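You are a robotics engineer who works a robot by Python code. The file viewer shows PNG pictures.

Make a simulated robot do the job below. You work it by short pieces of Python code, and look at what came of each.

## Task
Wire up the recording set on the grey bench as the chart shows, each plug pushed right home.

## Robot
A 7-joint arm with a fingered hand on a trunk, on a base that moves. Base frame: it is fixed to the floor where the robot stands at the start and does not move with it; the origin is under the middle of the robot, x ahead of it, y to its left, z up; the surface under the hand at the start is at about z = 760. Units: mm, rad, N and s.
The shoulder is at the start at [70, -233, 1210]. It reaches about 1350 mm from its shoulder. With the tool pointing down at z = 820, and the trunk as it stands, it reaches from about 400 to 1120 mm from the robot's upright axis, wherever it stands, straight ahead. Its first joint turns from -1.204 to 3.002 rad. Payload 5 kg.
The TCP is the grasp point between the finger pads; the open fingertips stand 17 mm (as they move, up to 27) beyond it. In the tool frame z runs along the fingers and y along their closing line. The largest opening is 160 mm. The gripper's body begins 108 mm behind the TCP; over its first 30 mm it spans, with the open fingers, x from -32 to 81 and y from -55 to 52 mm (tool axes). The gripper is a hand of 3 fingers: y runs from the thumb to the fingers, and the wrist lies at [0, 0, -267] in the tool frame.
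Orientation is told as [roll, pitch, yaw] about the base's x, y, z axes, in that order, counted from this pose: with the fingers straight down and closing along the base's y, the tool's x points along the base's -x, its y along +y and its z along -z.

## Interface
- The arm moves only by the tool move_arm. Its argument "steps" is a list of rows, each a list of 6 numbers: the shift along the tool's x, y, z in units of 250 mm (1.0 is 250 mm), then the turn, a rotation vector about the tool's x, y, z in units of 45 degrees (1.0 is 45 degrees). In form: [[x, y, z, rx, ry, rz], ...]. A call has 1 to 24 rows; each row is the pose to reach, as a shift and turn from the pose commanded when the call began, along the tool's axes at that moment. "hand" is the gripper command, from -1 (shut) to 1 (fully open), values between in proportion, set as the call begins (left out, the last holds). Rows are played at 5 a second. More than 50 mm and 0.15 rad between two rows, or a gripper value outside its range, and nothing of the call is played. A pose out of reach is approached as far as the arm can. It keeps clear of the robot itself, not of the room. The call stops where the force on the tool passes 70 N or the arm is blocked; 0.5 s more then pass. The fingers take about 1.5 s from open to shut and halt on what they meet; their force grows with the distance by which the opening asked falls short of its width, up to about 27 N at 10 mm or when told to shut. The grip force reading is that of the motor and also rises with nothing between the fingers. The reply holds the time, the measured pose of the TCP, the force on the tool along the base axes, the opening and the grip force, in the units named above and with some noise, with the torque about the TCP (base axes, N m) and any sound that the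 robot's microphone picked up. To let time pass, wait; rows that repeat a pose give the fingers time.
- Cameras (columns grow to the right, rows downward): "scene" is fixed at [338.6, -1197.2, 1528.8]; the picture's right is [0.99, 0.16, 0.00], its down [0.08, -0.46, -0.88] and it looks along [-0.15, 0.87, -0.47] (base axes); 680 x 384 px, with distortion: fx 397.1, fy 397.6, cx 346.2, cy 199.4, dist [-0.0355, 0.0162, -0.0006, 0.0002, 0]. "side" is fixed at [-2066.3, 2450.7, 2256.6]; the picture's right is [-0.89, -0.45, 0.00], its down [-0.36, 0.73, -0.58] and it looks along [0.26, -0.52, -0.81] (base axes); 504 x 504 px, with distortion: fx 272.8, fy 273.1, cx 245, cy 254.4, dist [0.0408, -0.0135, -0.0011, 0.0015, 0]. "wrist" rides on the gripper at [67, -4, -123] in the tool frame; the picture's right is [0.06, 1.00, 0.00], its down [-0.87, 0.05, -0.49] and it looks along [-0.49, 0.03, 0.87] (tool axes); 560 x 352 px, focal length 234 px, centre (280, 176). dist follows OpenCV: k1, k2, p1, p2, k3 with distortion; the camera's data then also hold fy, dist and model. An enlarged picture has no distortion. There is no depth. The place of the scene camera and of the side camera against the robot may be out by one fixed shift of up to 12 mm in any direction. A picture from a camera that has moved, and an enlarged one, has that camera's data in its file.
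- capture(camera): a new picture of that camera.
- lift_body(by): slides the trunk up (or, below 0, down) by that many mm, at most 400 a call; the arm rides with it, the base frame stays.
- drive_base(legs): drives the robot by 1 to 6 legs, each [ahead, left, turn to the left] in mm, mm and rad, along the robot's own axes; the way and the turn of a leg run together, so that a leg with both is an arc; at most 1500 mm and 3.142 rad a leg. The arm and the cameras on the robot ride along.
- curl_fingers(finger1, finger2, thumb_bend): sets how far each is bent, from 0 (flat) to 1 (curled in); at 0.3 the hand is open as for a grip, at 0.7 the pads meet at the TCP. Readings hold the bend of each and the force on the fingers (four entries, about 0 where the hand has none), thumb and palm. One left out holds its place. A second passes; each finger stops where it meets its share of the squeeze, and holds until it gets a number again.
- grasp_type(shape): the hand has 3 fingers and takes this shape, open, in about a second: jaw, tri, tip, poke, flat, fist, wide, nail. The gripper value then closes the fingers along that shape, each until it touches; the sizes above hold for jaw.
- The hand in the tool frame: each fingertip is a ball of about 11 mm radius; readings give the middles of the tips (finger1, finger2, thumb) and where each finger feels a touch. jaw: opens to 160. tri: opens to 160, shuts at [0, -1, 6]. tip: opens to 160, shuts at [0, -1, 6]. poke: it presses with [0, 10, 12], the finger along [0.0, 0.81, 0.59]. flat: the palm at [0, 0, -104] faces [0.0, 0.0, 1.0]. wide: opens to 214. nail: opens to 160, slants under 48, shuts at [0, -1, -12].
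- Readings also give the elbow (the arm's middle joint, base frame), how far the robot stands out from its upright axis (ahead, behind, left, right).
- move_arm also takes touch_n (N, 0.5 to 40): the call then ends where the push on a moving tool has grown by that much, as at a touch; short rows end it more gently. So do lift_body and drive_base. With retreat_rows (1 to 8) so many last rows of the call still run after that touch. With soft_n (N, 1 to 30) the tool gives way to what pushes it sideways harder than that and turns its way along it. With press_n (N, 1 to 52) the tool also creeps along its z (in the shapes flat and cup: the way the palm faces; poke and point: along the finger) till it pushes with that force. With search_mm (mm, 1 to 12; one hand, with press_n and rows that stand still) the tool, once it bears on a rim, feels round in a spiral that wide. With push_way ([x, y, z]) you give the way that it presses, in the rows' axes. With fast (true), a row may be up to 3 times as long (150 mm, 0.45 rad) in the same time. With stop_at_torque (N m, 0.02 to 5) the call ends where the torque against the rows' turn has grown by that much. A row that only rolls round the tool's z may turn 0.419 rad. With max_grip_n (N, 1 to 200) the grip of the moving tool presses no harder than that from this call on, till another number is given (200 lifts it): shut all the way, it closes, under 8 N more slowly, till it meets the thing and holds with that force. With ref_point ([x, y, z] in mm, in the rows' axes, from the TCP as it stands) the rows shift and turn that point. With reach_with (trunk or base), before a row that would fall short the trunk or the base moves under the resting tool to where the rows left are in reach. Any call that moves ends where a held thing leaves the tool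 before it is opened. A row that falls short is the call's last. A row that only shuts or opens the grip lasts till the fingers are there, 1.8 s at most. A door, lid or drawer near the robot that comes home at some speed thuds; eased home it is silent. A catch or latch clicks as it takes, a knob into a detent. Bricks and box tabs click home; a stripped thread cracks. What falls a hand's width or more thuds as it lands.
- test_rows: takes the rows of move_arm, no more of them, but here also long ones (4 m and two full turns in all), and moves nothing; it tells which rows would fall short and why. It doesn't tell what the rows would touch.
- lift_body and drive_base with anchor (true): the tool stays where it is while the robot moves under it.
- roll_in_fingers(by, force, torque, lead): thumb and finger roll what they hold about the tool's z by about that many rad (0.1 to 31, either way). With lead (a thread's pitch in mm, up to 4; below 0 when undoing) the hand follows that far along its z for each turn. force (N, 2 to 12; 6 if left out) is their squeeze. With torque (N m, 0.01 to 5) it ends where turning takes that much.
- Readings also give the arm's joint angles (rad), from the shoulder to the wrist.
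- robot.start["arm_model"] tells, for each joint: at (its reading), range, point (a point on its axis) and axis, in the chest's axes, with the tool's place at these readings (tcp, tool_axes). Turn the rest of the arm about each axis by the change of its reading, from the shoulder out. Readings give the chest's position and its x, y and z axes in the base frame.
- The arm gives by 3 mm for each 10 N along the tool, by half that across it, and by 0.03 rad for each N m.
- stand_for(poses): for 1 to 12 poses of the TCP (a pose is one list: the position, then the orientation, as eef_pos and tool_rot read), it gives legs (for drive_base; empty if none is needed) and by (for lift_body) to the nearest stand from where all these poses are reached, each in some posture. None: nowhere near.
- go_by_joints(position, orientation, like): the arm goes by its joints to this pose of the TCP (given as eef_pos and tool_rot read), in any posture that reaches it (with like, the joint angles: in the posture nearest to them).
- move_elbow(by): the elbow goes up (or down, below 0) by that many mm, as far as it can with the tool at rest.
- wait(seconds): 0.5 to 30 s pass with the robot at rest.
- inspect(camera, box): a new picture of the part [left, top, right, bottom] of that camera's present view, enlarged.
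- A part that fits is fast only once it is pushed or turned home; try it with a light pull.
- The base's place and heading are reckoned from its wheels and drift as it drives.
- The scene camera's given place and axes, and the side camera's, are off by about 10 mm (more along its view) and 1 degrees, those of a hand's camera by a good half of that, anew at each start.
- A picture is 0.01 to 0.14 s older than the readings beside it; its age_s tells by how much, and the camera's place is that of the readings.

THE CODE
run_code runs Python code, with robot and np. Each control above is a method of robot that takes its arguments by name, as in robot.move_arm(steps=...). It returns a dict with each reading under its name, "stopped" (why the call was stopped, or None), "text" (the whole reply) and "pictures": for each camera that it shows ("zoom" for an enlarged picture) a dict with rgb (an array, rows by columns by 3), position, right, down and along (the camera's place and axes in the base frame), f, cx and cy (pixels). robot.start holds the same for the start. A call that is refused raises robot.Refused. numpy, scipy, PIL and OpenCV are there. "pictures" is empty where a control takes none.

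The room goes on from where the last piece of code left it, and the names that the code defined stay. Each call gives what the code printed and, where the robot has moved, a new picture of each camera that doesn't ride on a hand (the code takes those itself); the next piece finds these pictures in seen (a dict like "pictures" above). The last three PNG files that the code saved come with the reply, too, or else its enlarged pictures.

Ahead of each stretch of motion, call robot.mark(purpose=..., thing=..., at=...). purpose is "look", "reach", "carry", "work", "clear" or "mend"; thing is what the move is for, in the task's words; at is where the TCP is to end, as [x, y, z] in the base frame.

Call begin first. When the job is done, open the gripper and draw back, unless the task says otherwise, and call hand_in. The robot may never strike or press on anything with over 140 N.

Request:
begin()

```text
The code runs in /workdir/runs/start0.
t: 0.0
eef_pos: [646.8, 253.1, 1033.3]
tool_rot: [-0.001, 0.003, -0.001]
wrist_force: [-0.2, 0.2, 0.1]
ft_torque: [-0.01, -0.01, 0.0]
width: 159.9
gripper_force: 0.1
shape: jaw
bend: [0.3, 0.3, 0.3]
finger forces: [0.1, 0.0, 0.0, 0.0, 0.0, 0.0]
fingertips: [[15.0, 89.7, 7.1], [-14.8, 90.2, 6.9], [-0.3, -92.6, 5.4]]
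joint angles: [2.065, -0.049, -1.775, 1.635, -1.307, 0.473, 1.698]
elbow: [568.4, -168.9, 1467.0]
trunk travel left (down, up): [-600.0, 340.0]
robot x, y, heading: [-2.4, -3.1, -0.001]
stands out: [701.0, 280.0, 355.0, 307.0]
chest position: [5.6, -0.9, 1209.6]
chest axes: [[1.0, 0.0, -0.0046], [0.0, 1.0, 0.0007], [0.0046, -0.0007, 1.0]]
at 0 s; pictures: scene, side
```

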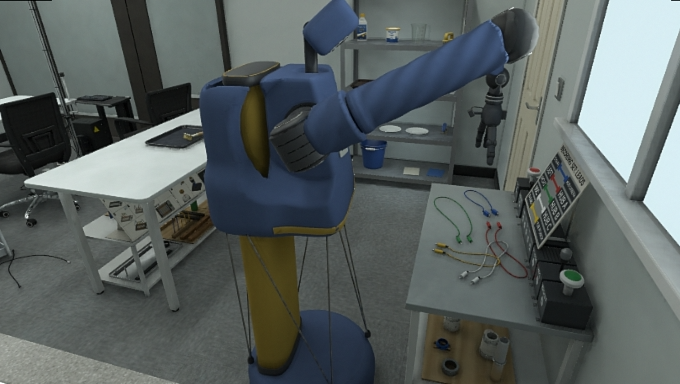

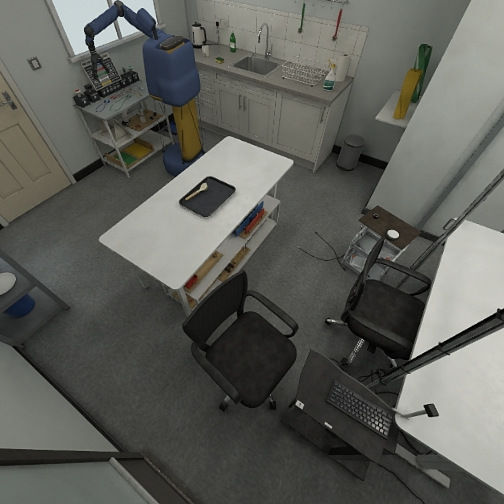

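```python
from PIL import Image
import cv2, os
def sv(p,name,scale=1):
    im=Image.fromarray(p['rgb'])
    if scale!=1: im=im.resize((int(im.width*scale),int(im.height*scale)),Image.LANCZOS)
    im.save(name)
r=robot.capture(camera='wrist'); w0=r['pictures']['wrist']; sv(w0,'w0.png',2)
print({k:v for k,v in w0.items() if k!='rgb'})
r=robot.inspect(camera='scene',box=[400,130,620,340]); z1=r['pictures']['zoom']; sv(z1,'z1.png'); print(z1['rgb'].shape)
r=robot.inspect(camera='side',box=[65,45,155,135]); z2=r['pictures']['zoom']; sv(z2,'z2.png')
print(robot.start.keys()); print(robot.start['arm_model'])
```

```text
{'position': array([ 579.3,  248.7, 1155.1]), 'right': array([-0.0617,  0.9981,  0.001 ]), 'down': array([0.8695, 0.0533, 0.4911]), 'along': array([ 0.4901,  0.0311, -0.8712]), 'f': 234.4, 'cx': 280.0, 'cy': 176.0, 'age_s': 0.053}
(385, 680, 3)
dict_keys(['stopped', 'text', 't', 'eef_pos', 'tool_rot', 'wrist_force', 'ft_torque', 'width', 'gripper_force', 'shape', 'bend', 'finger forces', 'fingertips', 'joint angles', 'elbow', 'trunk travel left (down, up)', 'robot x, y, heading', 'stands out', 'chest position', 'chest axes', 'pictures', 'arm_model'])
{'at': [2.06455, -0.04974, -1.77517, 1.63607, -1.30778, 0.47368, 1.69821], 'range': [[-1.15192, 2.96706], [-0.40143, 2.56563], [-2.56563, 2.56563], [0.03491, 2.51327], [-1.46608, 1.46608], [-2.00713, 2.00713], [-3.00197, 3.00197]], 'point': [[64.4, -144.4, 0.9], [64.4, -232.3, 1.0], [212.2, -223.9, 81.4], [559.2, -167.4, 261.5], [591.0, 249.4, 180.1], [634.3, 254.8, 96.6], [634.7, 254.7, 41.6]], 'axis': [[0.0, -1.0, 0.0007], [0.478, -0.0006, -0.8784], [0.8773, 0.0501, 0.4774], [-0.4769, 0.2033, 0.8551], [0.879, 0.1137, 0.4632], [-0.127, 0.9919, -0.0025], [0.0081, -0.0015, -1.0]], 'slides': [False, False, False, False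, False, False, False], 'tcp': [636.4, 254.4, -170.1], 'tool_axes': [[-1.0, 0.0, -0.0081], [0.0, 1.0, -0.0015], [0.0081, -0.0015, -1.0]]}
at 0 s; pictures: w0.png, z1.png, z2.png
```

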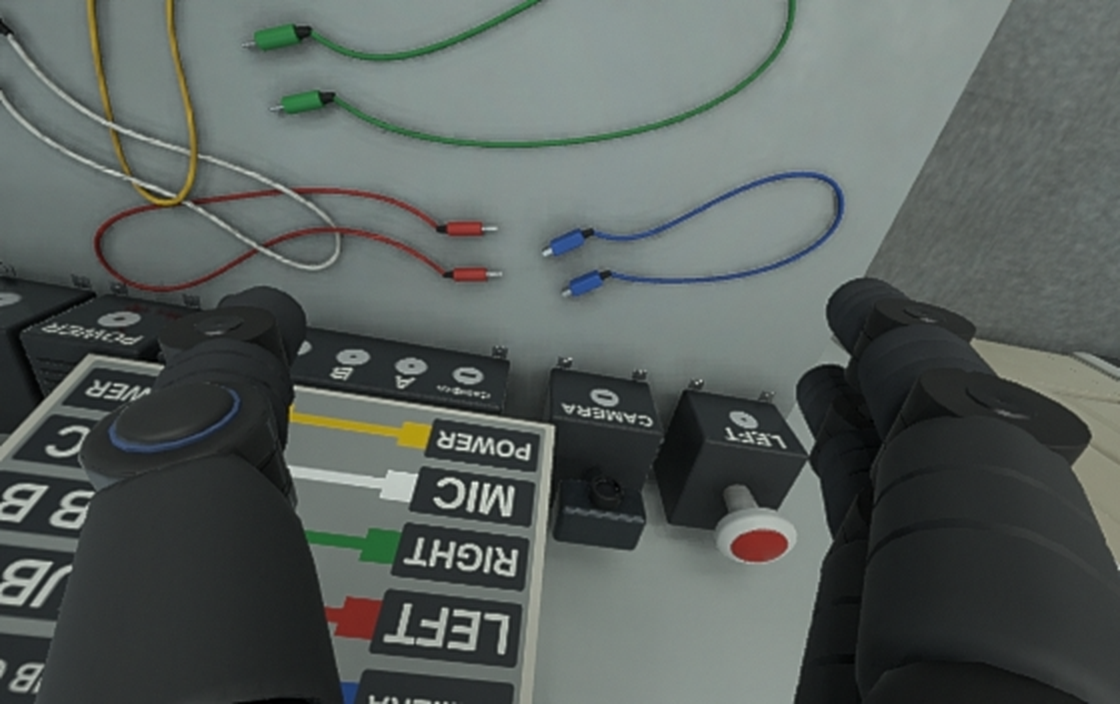

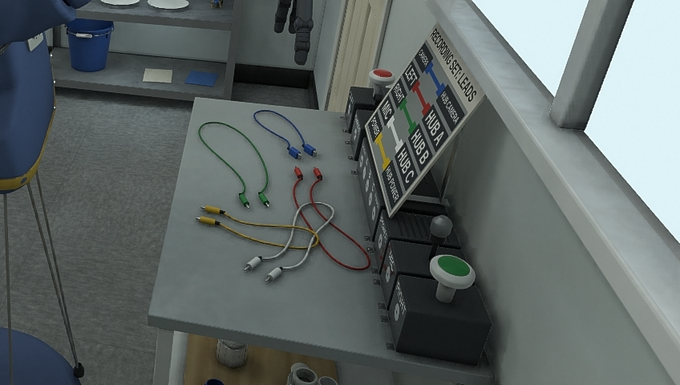

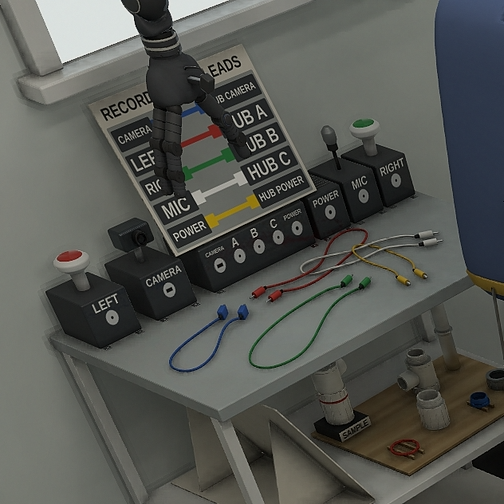

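```python
def zoom(cam,box,name,scale=1):
    p=robot.inspect(camera=cam,box=box)['pictures']['zoom']; sv(p,name,scale); return p
s1=zoom('side',[72,80,112,120],'a.png',2)
s2=zoom('side',[104,60,150,106],'b.png',2)
s3=zoom('scene',[490,210,610,335],'c.png',2)
print({k:v for k,v in s3.items() if k!='rgb'})
print({k:v for k,v in robot.start['pictures']['scene'].items() if k!='rgb'})
```

```text
{'position': array([  338.6, -1197.2,  1528.8]), 'right': array([0.9863, 0.1647, 0.    ]), 'down': array([ 0.0773, -0.4629, -0.883 ]), 'along': array([-0.1454,  0.871 , -0.4693]), 'f': 1203.1, 'cx': -284.6, 'cy': -32.3, 'age_s': 0.033}
{'position': array([  338.6, -1197.2,  1528.8]), 'right': array([0.9863, 0.1647, 0.    ]), 'down': array([ 0.0773, -0.4629, -0.883 ]), 'along': array([-0.1454,  0.871 , -0.4693]), 'f': 397.1, 'cx': 346.2, 'cy': 199.4, 'fy': 397.6, 'dist': array([-0.0355,  0.0162, -0.0006,  0.0002,  0.    ]), 'model': 'radial', 'age_s': 0.033}
at 0 s; pictures: a.png, b.png, c.png
```

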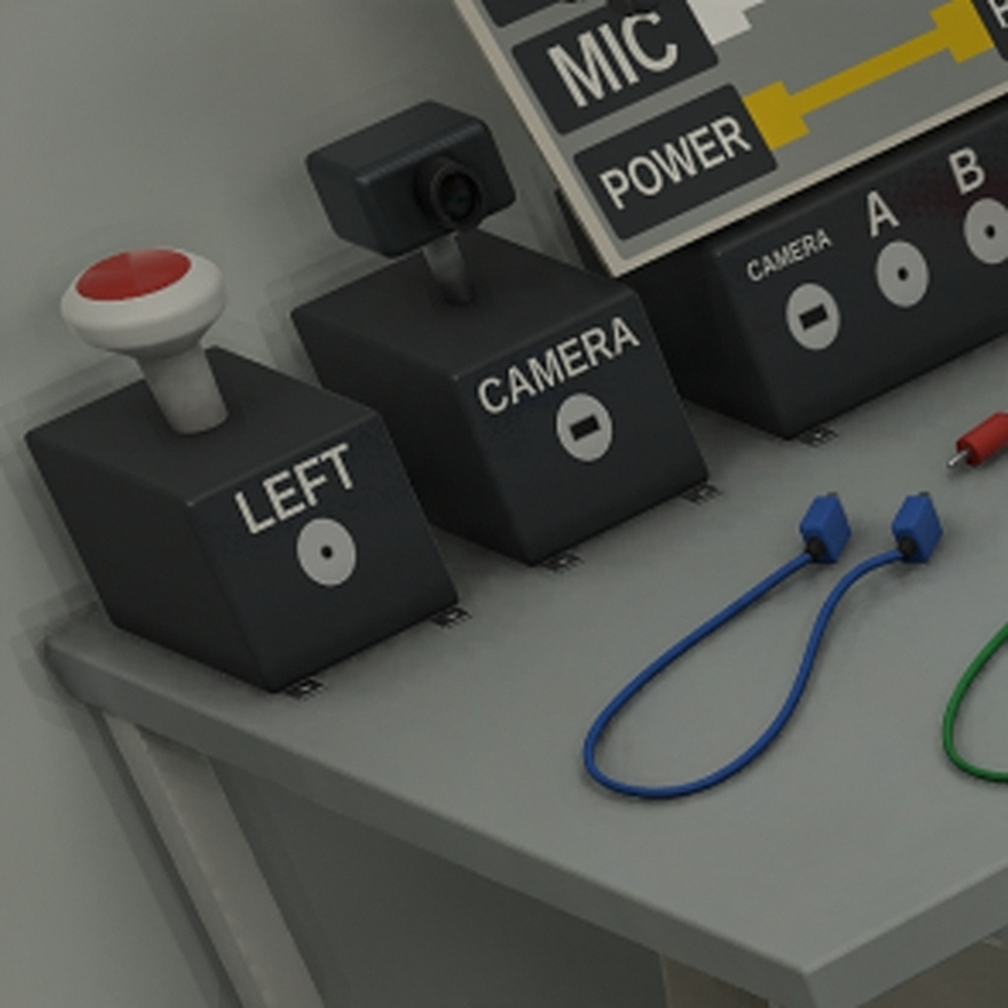

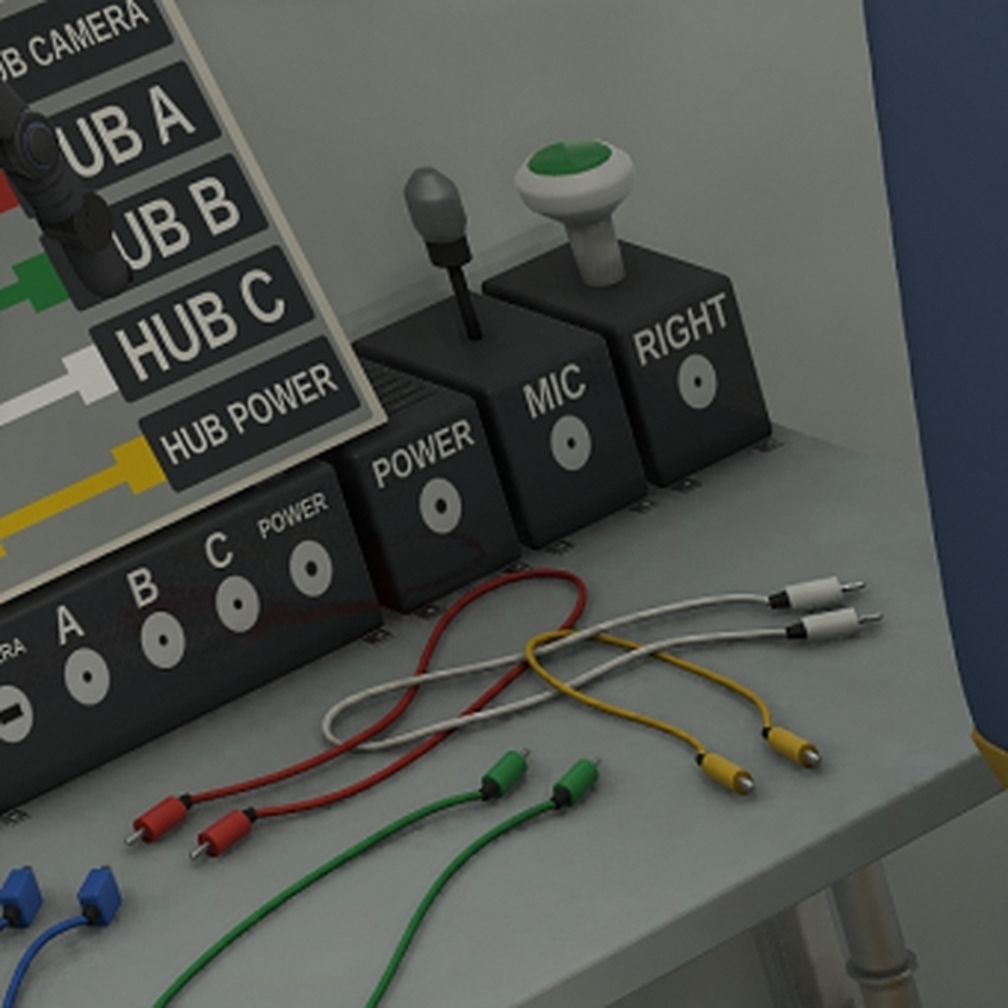

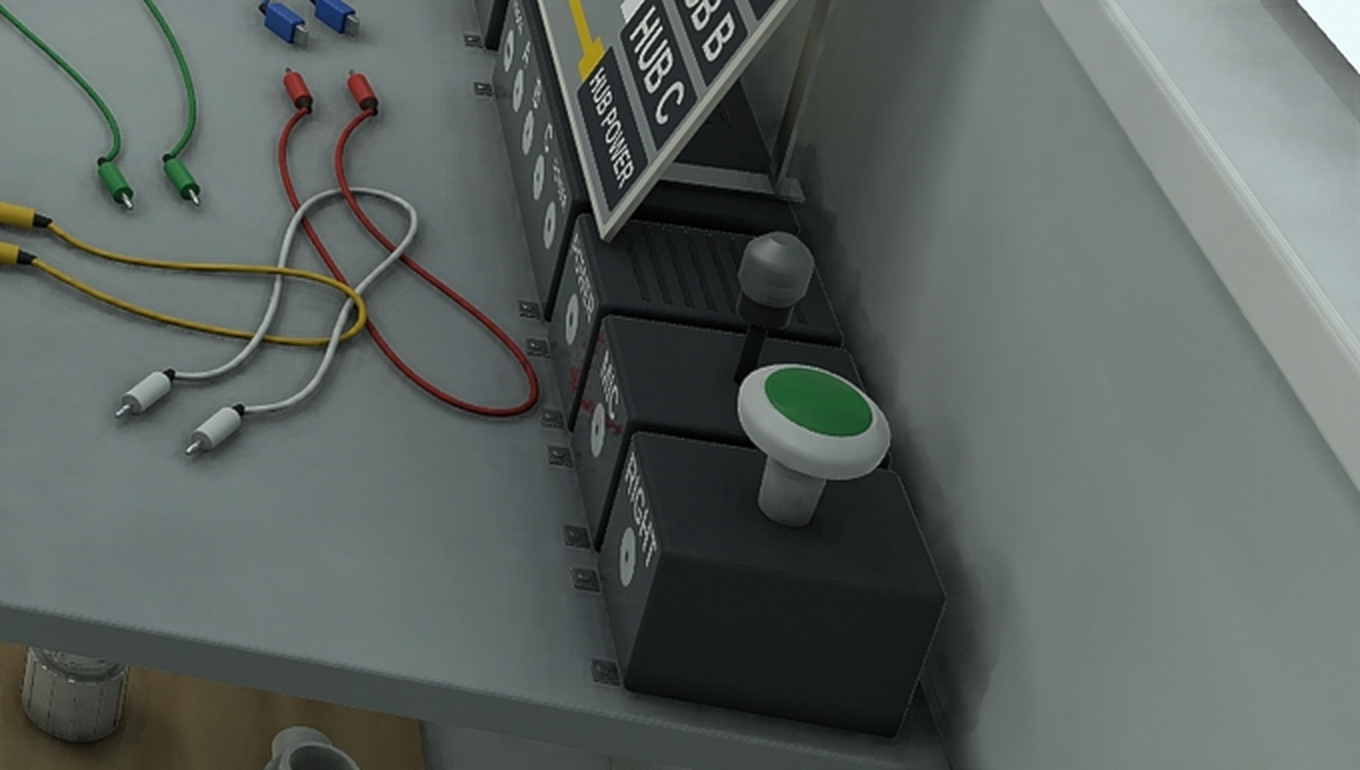

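```python
wa=zoom('wrist',[210,95,320,165],'a.png',2)
wb=zoom('wrist',[110,0,210,65],'b.png',2)
sc=zoom('scene',[472,200,512,230],'c.png',2)
for p in (wa,wb,sc): print({k:v for k,v in p.items() if k!='rgb'},p['rgb'].shape)
```

```text
{'position': array([ 579.3,  248.7, 1155.1]), 'right': array([-0.0617,  0.9981,  0.001 ]), 'down': array([0.8695, 0.0533, 0.4911]), 'along': array([ 0.4901,  0.0311, -0.8712]), 'f': 1178.5, 'cx': 355.4, 'cy': 407.3, 'age_s': 0.053} (352, 560, 3)
{'position': array([ 579.3,  248.7, 1155.1]), 'right': array([-0.0617,  0.9981,  0.001 ]), 'down': array([0.8695, 0.0533, 0.4911]), 'along': array([ 0.4901,  0.0311, -0.8712]), 'f': 1269.2, 'cx': 929.8, 'cy': 953.1, 'age_s': 0.053} (352, 560, 3)
{'position': array([  338.6, -1197.2,  1528.8]), 'right': array([0.9863, 0.1647, 0.    ]), 'down': array([ 0.0773, -0.4629, -0.883 ]), 'along': array([-0.1454,  0.871 , -0.4693]), 'f': 5057.5, 'cx': -1525.5, 'cy': -7.6, 'age_s': 0.033} (385, 680, 3)
at 0 s; pictures: a.png, b.png, c.png
```

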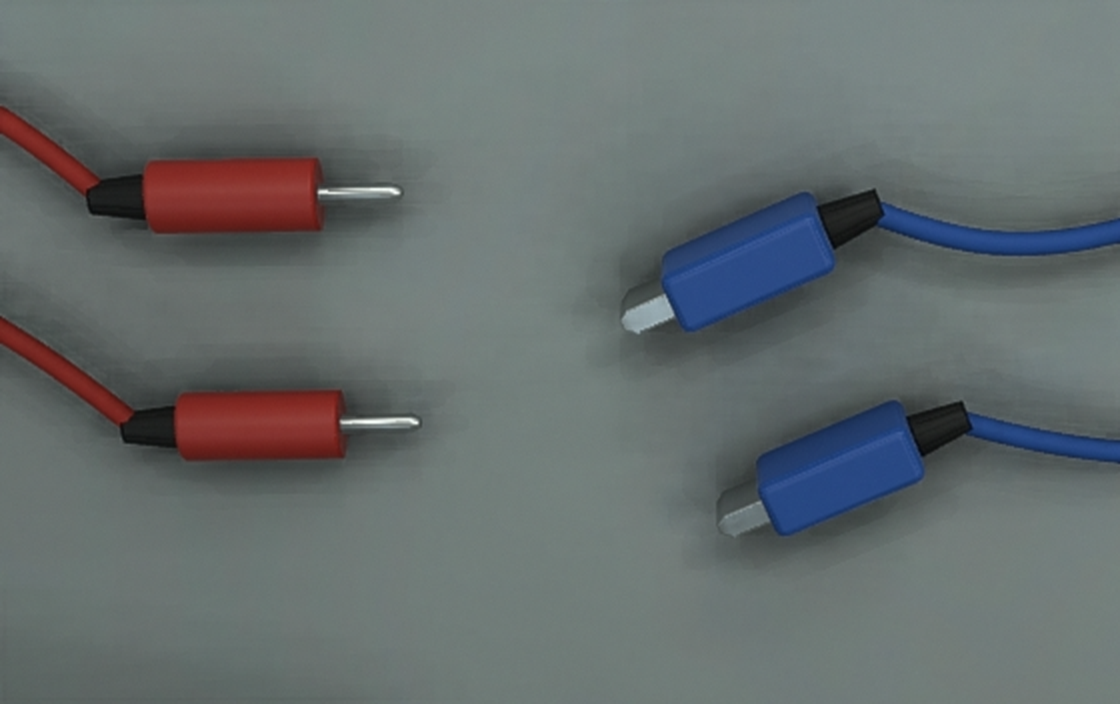

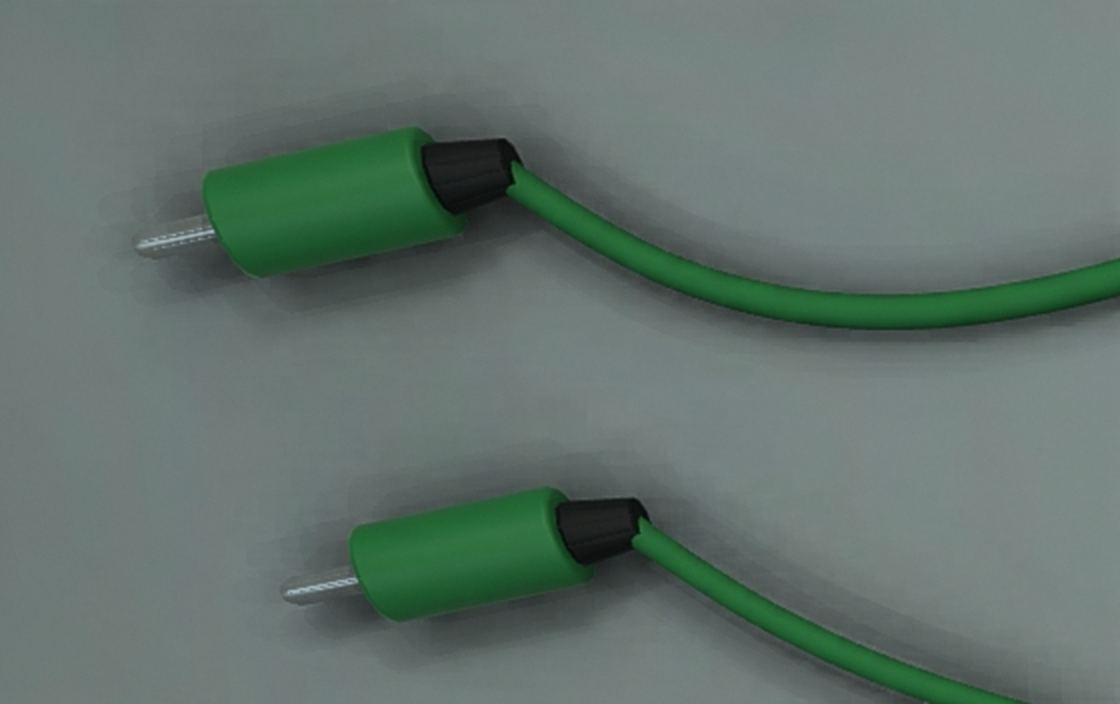

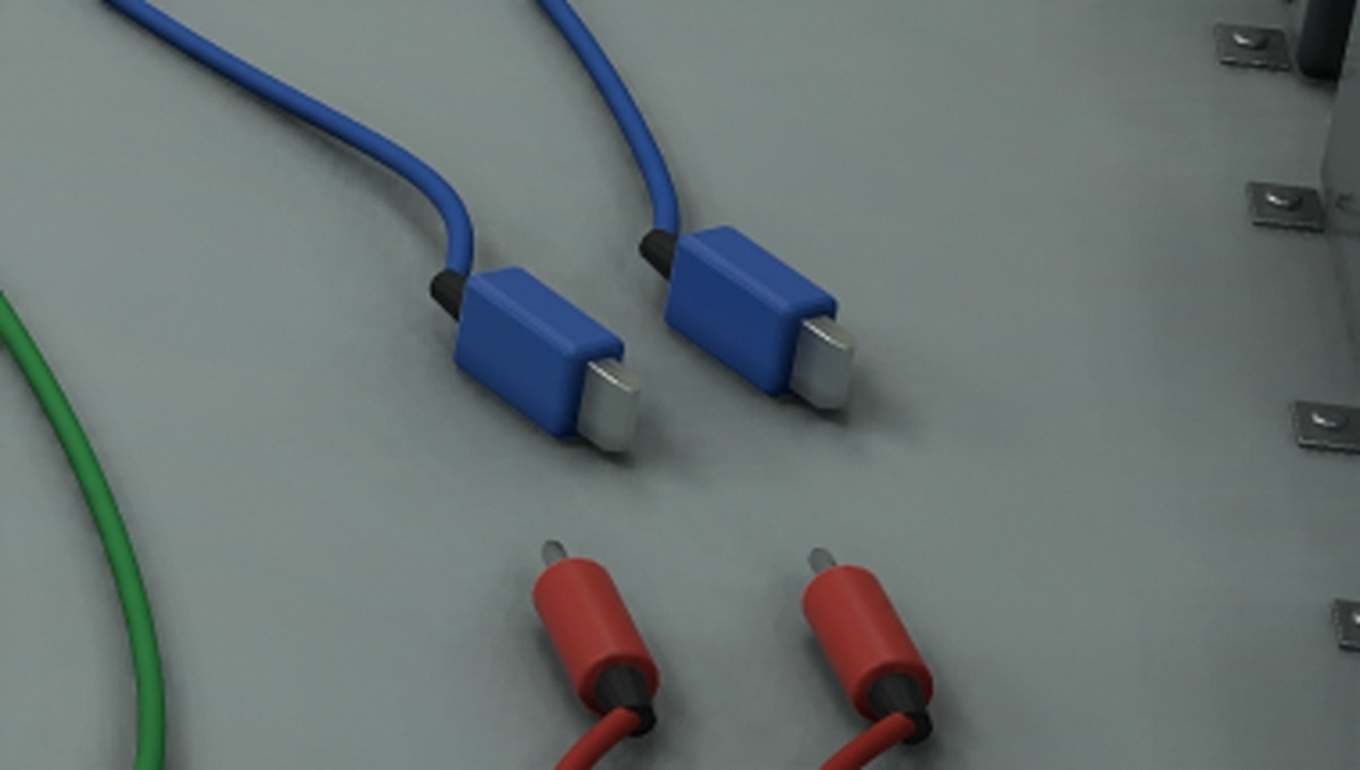

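```python
wc=zoom('wrist',[265,170,405,240],'a.png',2)
wd=zoom('wrist',[140,155,265,215],'b.png',2)
we=zoom('wrist',[0,120,110,185],'c.png',2)
```

```text
at 0 s; pictures: a.png, b.png, c.png
```

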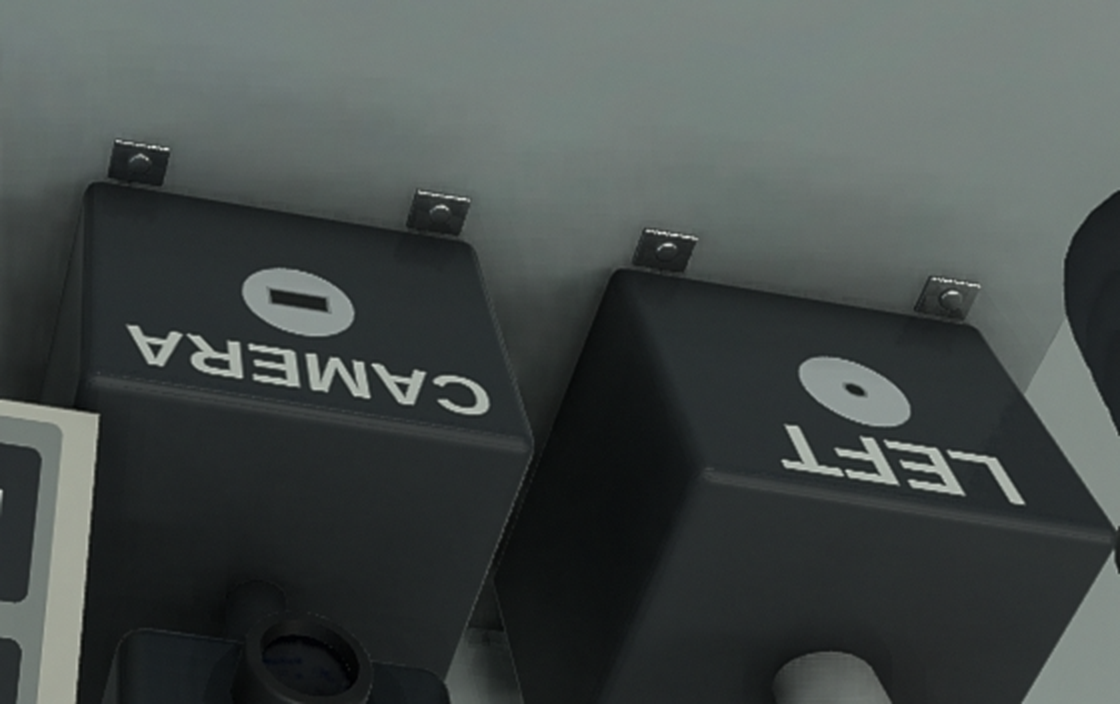

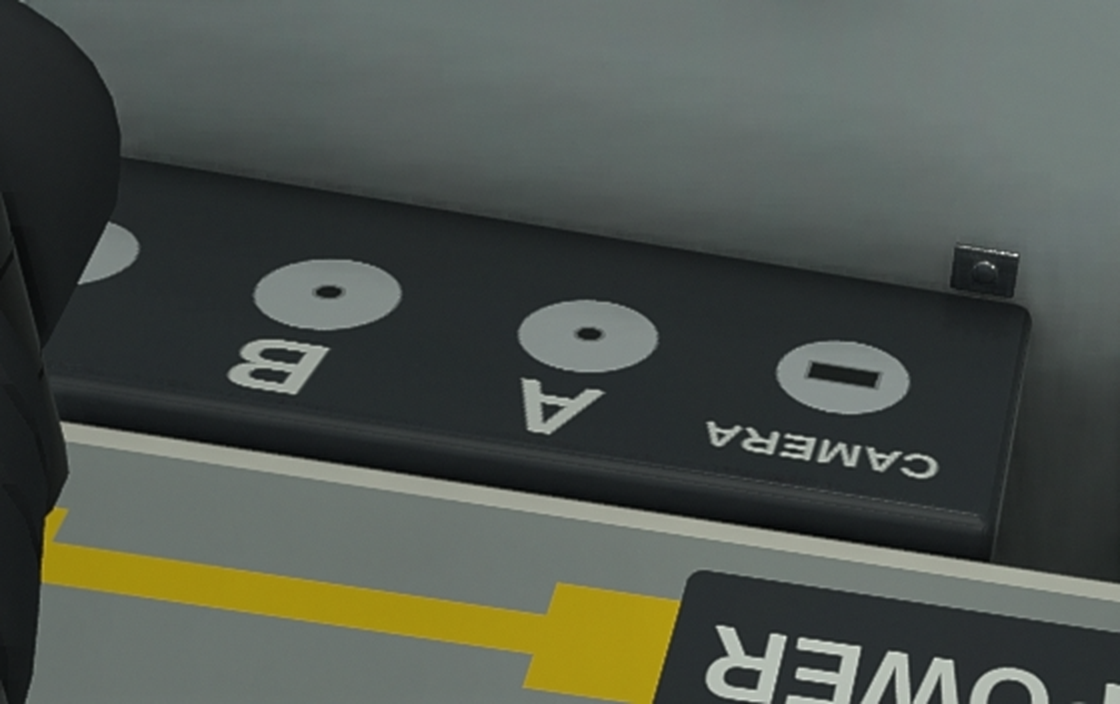

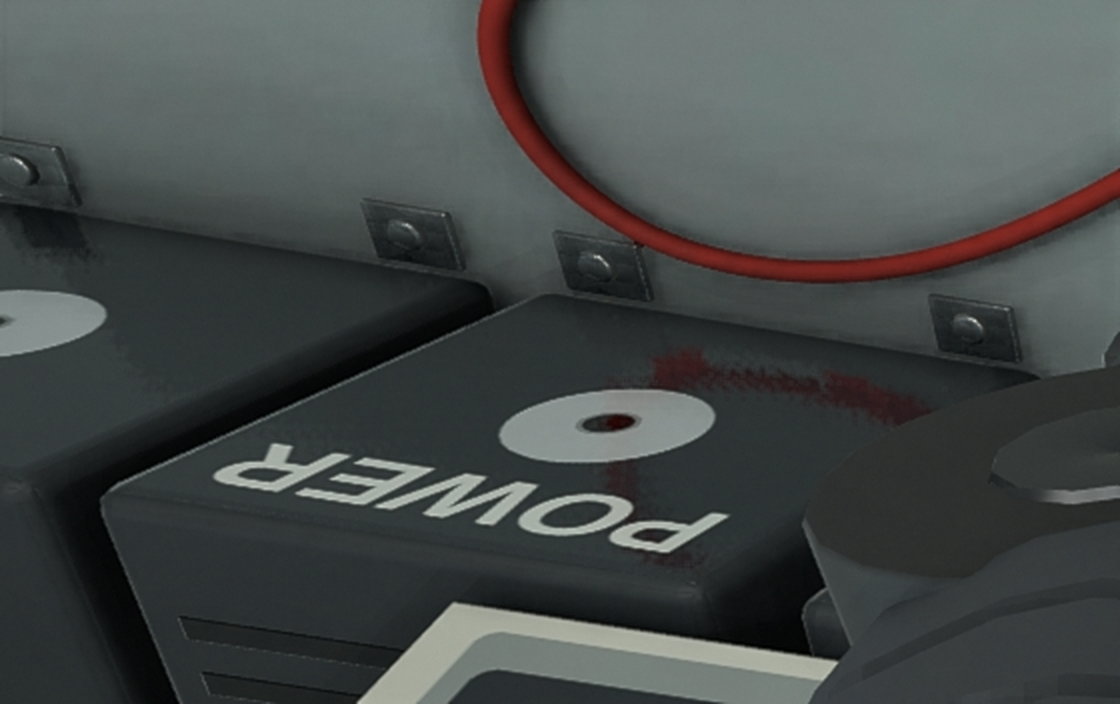

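```python
from scipy.spatial.transform import Rotation as Rot
from scipy.optimize import least_squares
np.set_printoptions(precision=2,suppress=True,linewidth=150)
def camR(p): return np.array([p['right'],p['down'],p['along']]).T
def ray(p,u,v,s=1):
    d=camR(p)@np.array([(u/s-p['cx'])/p['f'],(v/s-p['cy'])/p['f'],1]); return np.array(p['position']),d/np.linalg.norm(d)
def onz(p,u,v,z,s=1):
    o,d=ray(p,u,v,s); return o+d*(z-o[2])/d[2]
def tri(rays):
    A=sum(np.eye(3)-np.outer(d,d) for o,d in rays); b=sum((np.eye(3)-np.outer(d,d))@o for o,d in rays)
    X=np.linalg.solve(A,b); return X,np.array([np.linalg.norm(np.cross(X-o,d)) for o,d in rays])
obs0={
'LEFT':[(wc,855,390),(s1,326,551)],'CAM':[(wc,299,301),(s1,585,428)],
'hCAM':[(wd,844,376),(s1,813,317),(s3,509,50)],'A':[(wd,589,334),(s1,902,273),(s3,517,91)],'B':[(wd,329,292),(s2,163,640),(s3,528,134)],
'C':[(s2,238,603),(s3,539,178)],'hPOW':[(s2,311,568),(s3,550,225)],'POW':[(we,609,423),(s2,441,506),(s3,572,320)],
'MIC':[(s2,571,442),(s3,598,430)],'RIGHT':[(s2,698,381),(s3,627,556)],
'sc1':[(wc,139,162),(sc,1250,38)],'sc2':[(wd,985,272),(sc,1282,197)],'sc3':[(we,968,328),(s3,536,345)],'sc4':[(we,595,266),(s3,551,415)],
'r1tip':[(wa,402,192),(sc,552,545),(s2,192,859)],'r2tip':[(wa,421,422),(sc,817,552),(s2,127,843)],
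'g1tip':[(wb,135,245),(s3,130,208),(s2,600,761)],'g2tip':[(wb,281,592),(s3,197,204),(s2,528,751)],
}
for k,v in obs0.items(): print(k,*tri([ray(p,u,w,2) for p,u,w in v]))
sa=zoom('scene',[425,235,485,290],'a.png',2)
sb=zoom('side',[122,74,148,100],'b.png',2)
sd=zoom('scene',[425,180,545,300],'c.png',2)
```

```text
LEFT [863.2  455.1  775.63] [3.18 3.18]
CAM [851.15 313.84 769.77] [5.9 5.9]
hCAM [811.61 190.41 773.92] [17.09 19.95 25.71]
A [804.58 139.41 774.82] [17.64 21.14 25.47]
B [798.28  88.8  775.6 ] [18.04 21.9  24.45]
C [788.79  55.36 769.06] [18.73 18.73]
hPOW [783.27   6.04 769.01] [18.21 18.21]
POW [772.7  -99.99 779.76] [19.89 23.26 21.28]
MIC [ 763.29 -177.06  768.67] [16.81 16.81]
RIGHT [ 752.85 -269.91  768.5 ] [16.02 16.02]
sc1 [777.07 266.   796.35] [12.48 12.48]
sc2 [769.72 209.65 798.21] [11.89 11.89]
sc3 [761.67 -86.38 741.67] [13.83 13.83]
sc4 [ 753.69 -148.89  743.35] [12.85 12.85]
r1tip [686.61 212.42 733.76] [12.63 23.93 22.53]
r2tip [727.16 216.07 734.88] [13.46 25.01 21.87]
g1tip [567.71  28.65 738.02] [15.92 21.75 26.6 ]
g2tip [607.65  38.57 738.42] [16.   22.44 26.17]
at 0 s; pictures: a.png, b.png, c.png
```

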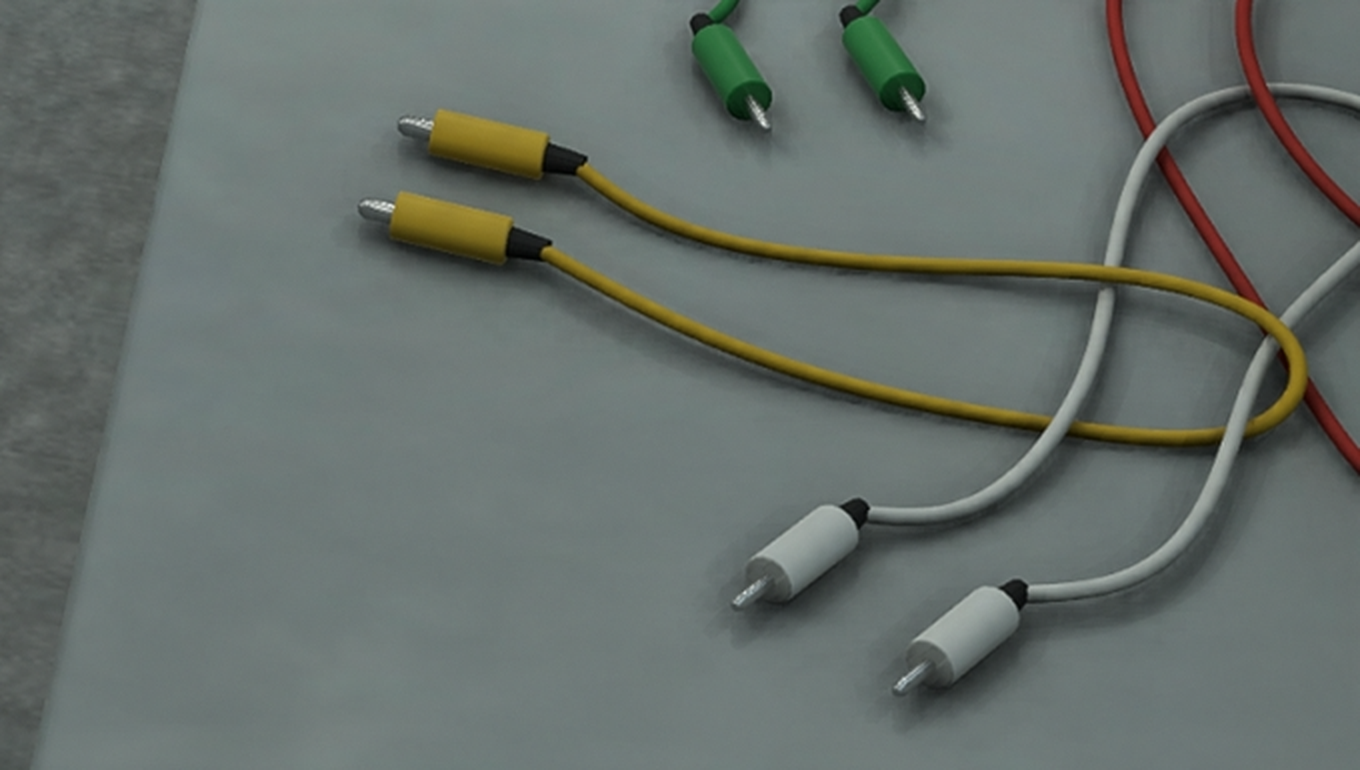

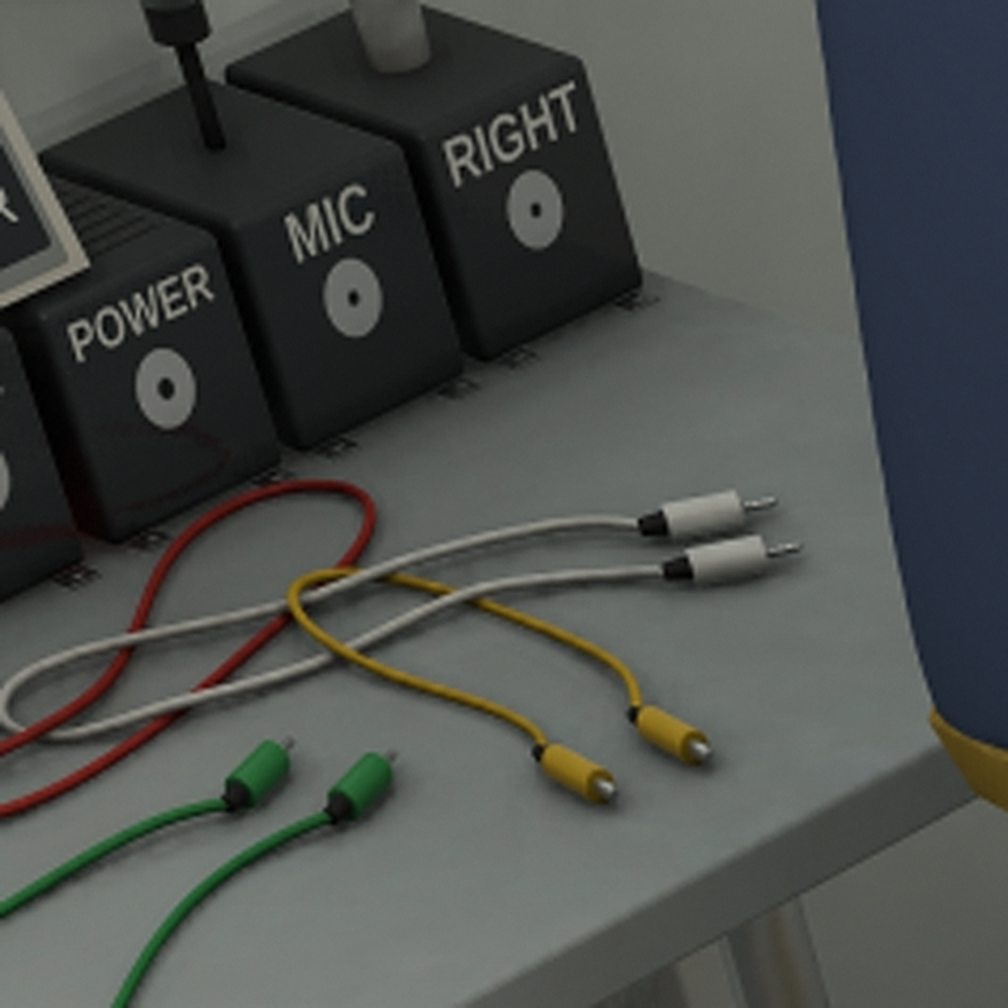

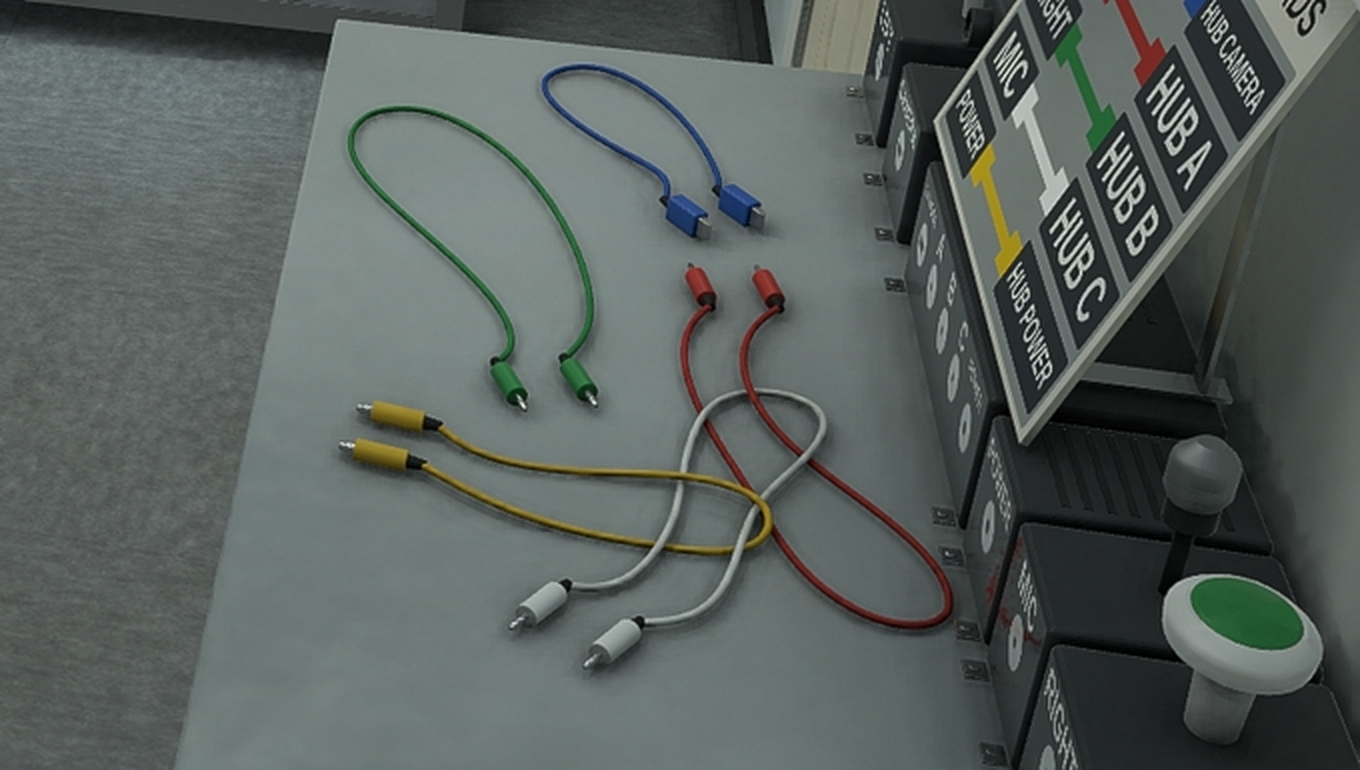

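```python
f1=zoom('scene',[465,115,515,170],'a.png',2)
f2=zoom('side',[82,58,116,92],'b.png',2)
wf=zoom('wrist',[30,50,190,155],'c.png',2)
def proj(p,X,s=1):
    c=camR(p).T@(np.array(X)-p['position']); return s*np.array([p['cx']+p['f']*c[0]/c[2],p['cy']+p['f']*c[1]/c[2]])
R0=np.diag([-1.,1,-1])
def toolR(rpy): return Rot.from_euler('xyz',rpy).as_matrix()@R0
st=robot.start
for t in st['fingertips']:
    X=np.array(st['eef_pos'])+toolR(st['tool_rot'])@np.array(t); print(X,proj(f1,X,2),proj(f2,X,2),proj(w0,X,2))
print(st['eef_pos'],st['tool_rot'])
```

```text
[ 631.87  342.81 1026.16] [623.59 293.02] [498.31 541.18] [861.03 310.11]
[ 661.67  343.28 1026.27] [734.95 297.89] [431.03 524.28] [828.79 392.36]
[ 646.99  160.49 1027.99] [793.08 526.07] [836.67 323.85] [253.35 324.55]
[646.8, 253.1, 1033.3] [-0.001, 0.003, -0.001]
at 0 s; pictures: a.png, b.png, c.png
```

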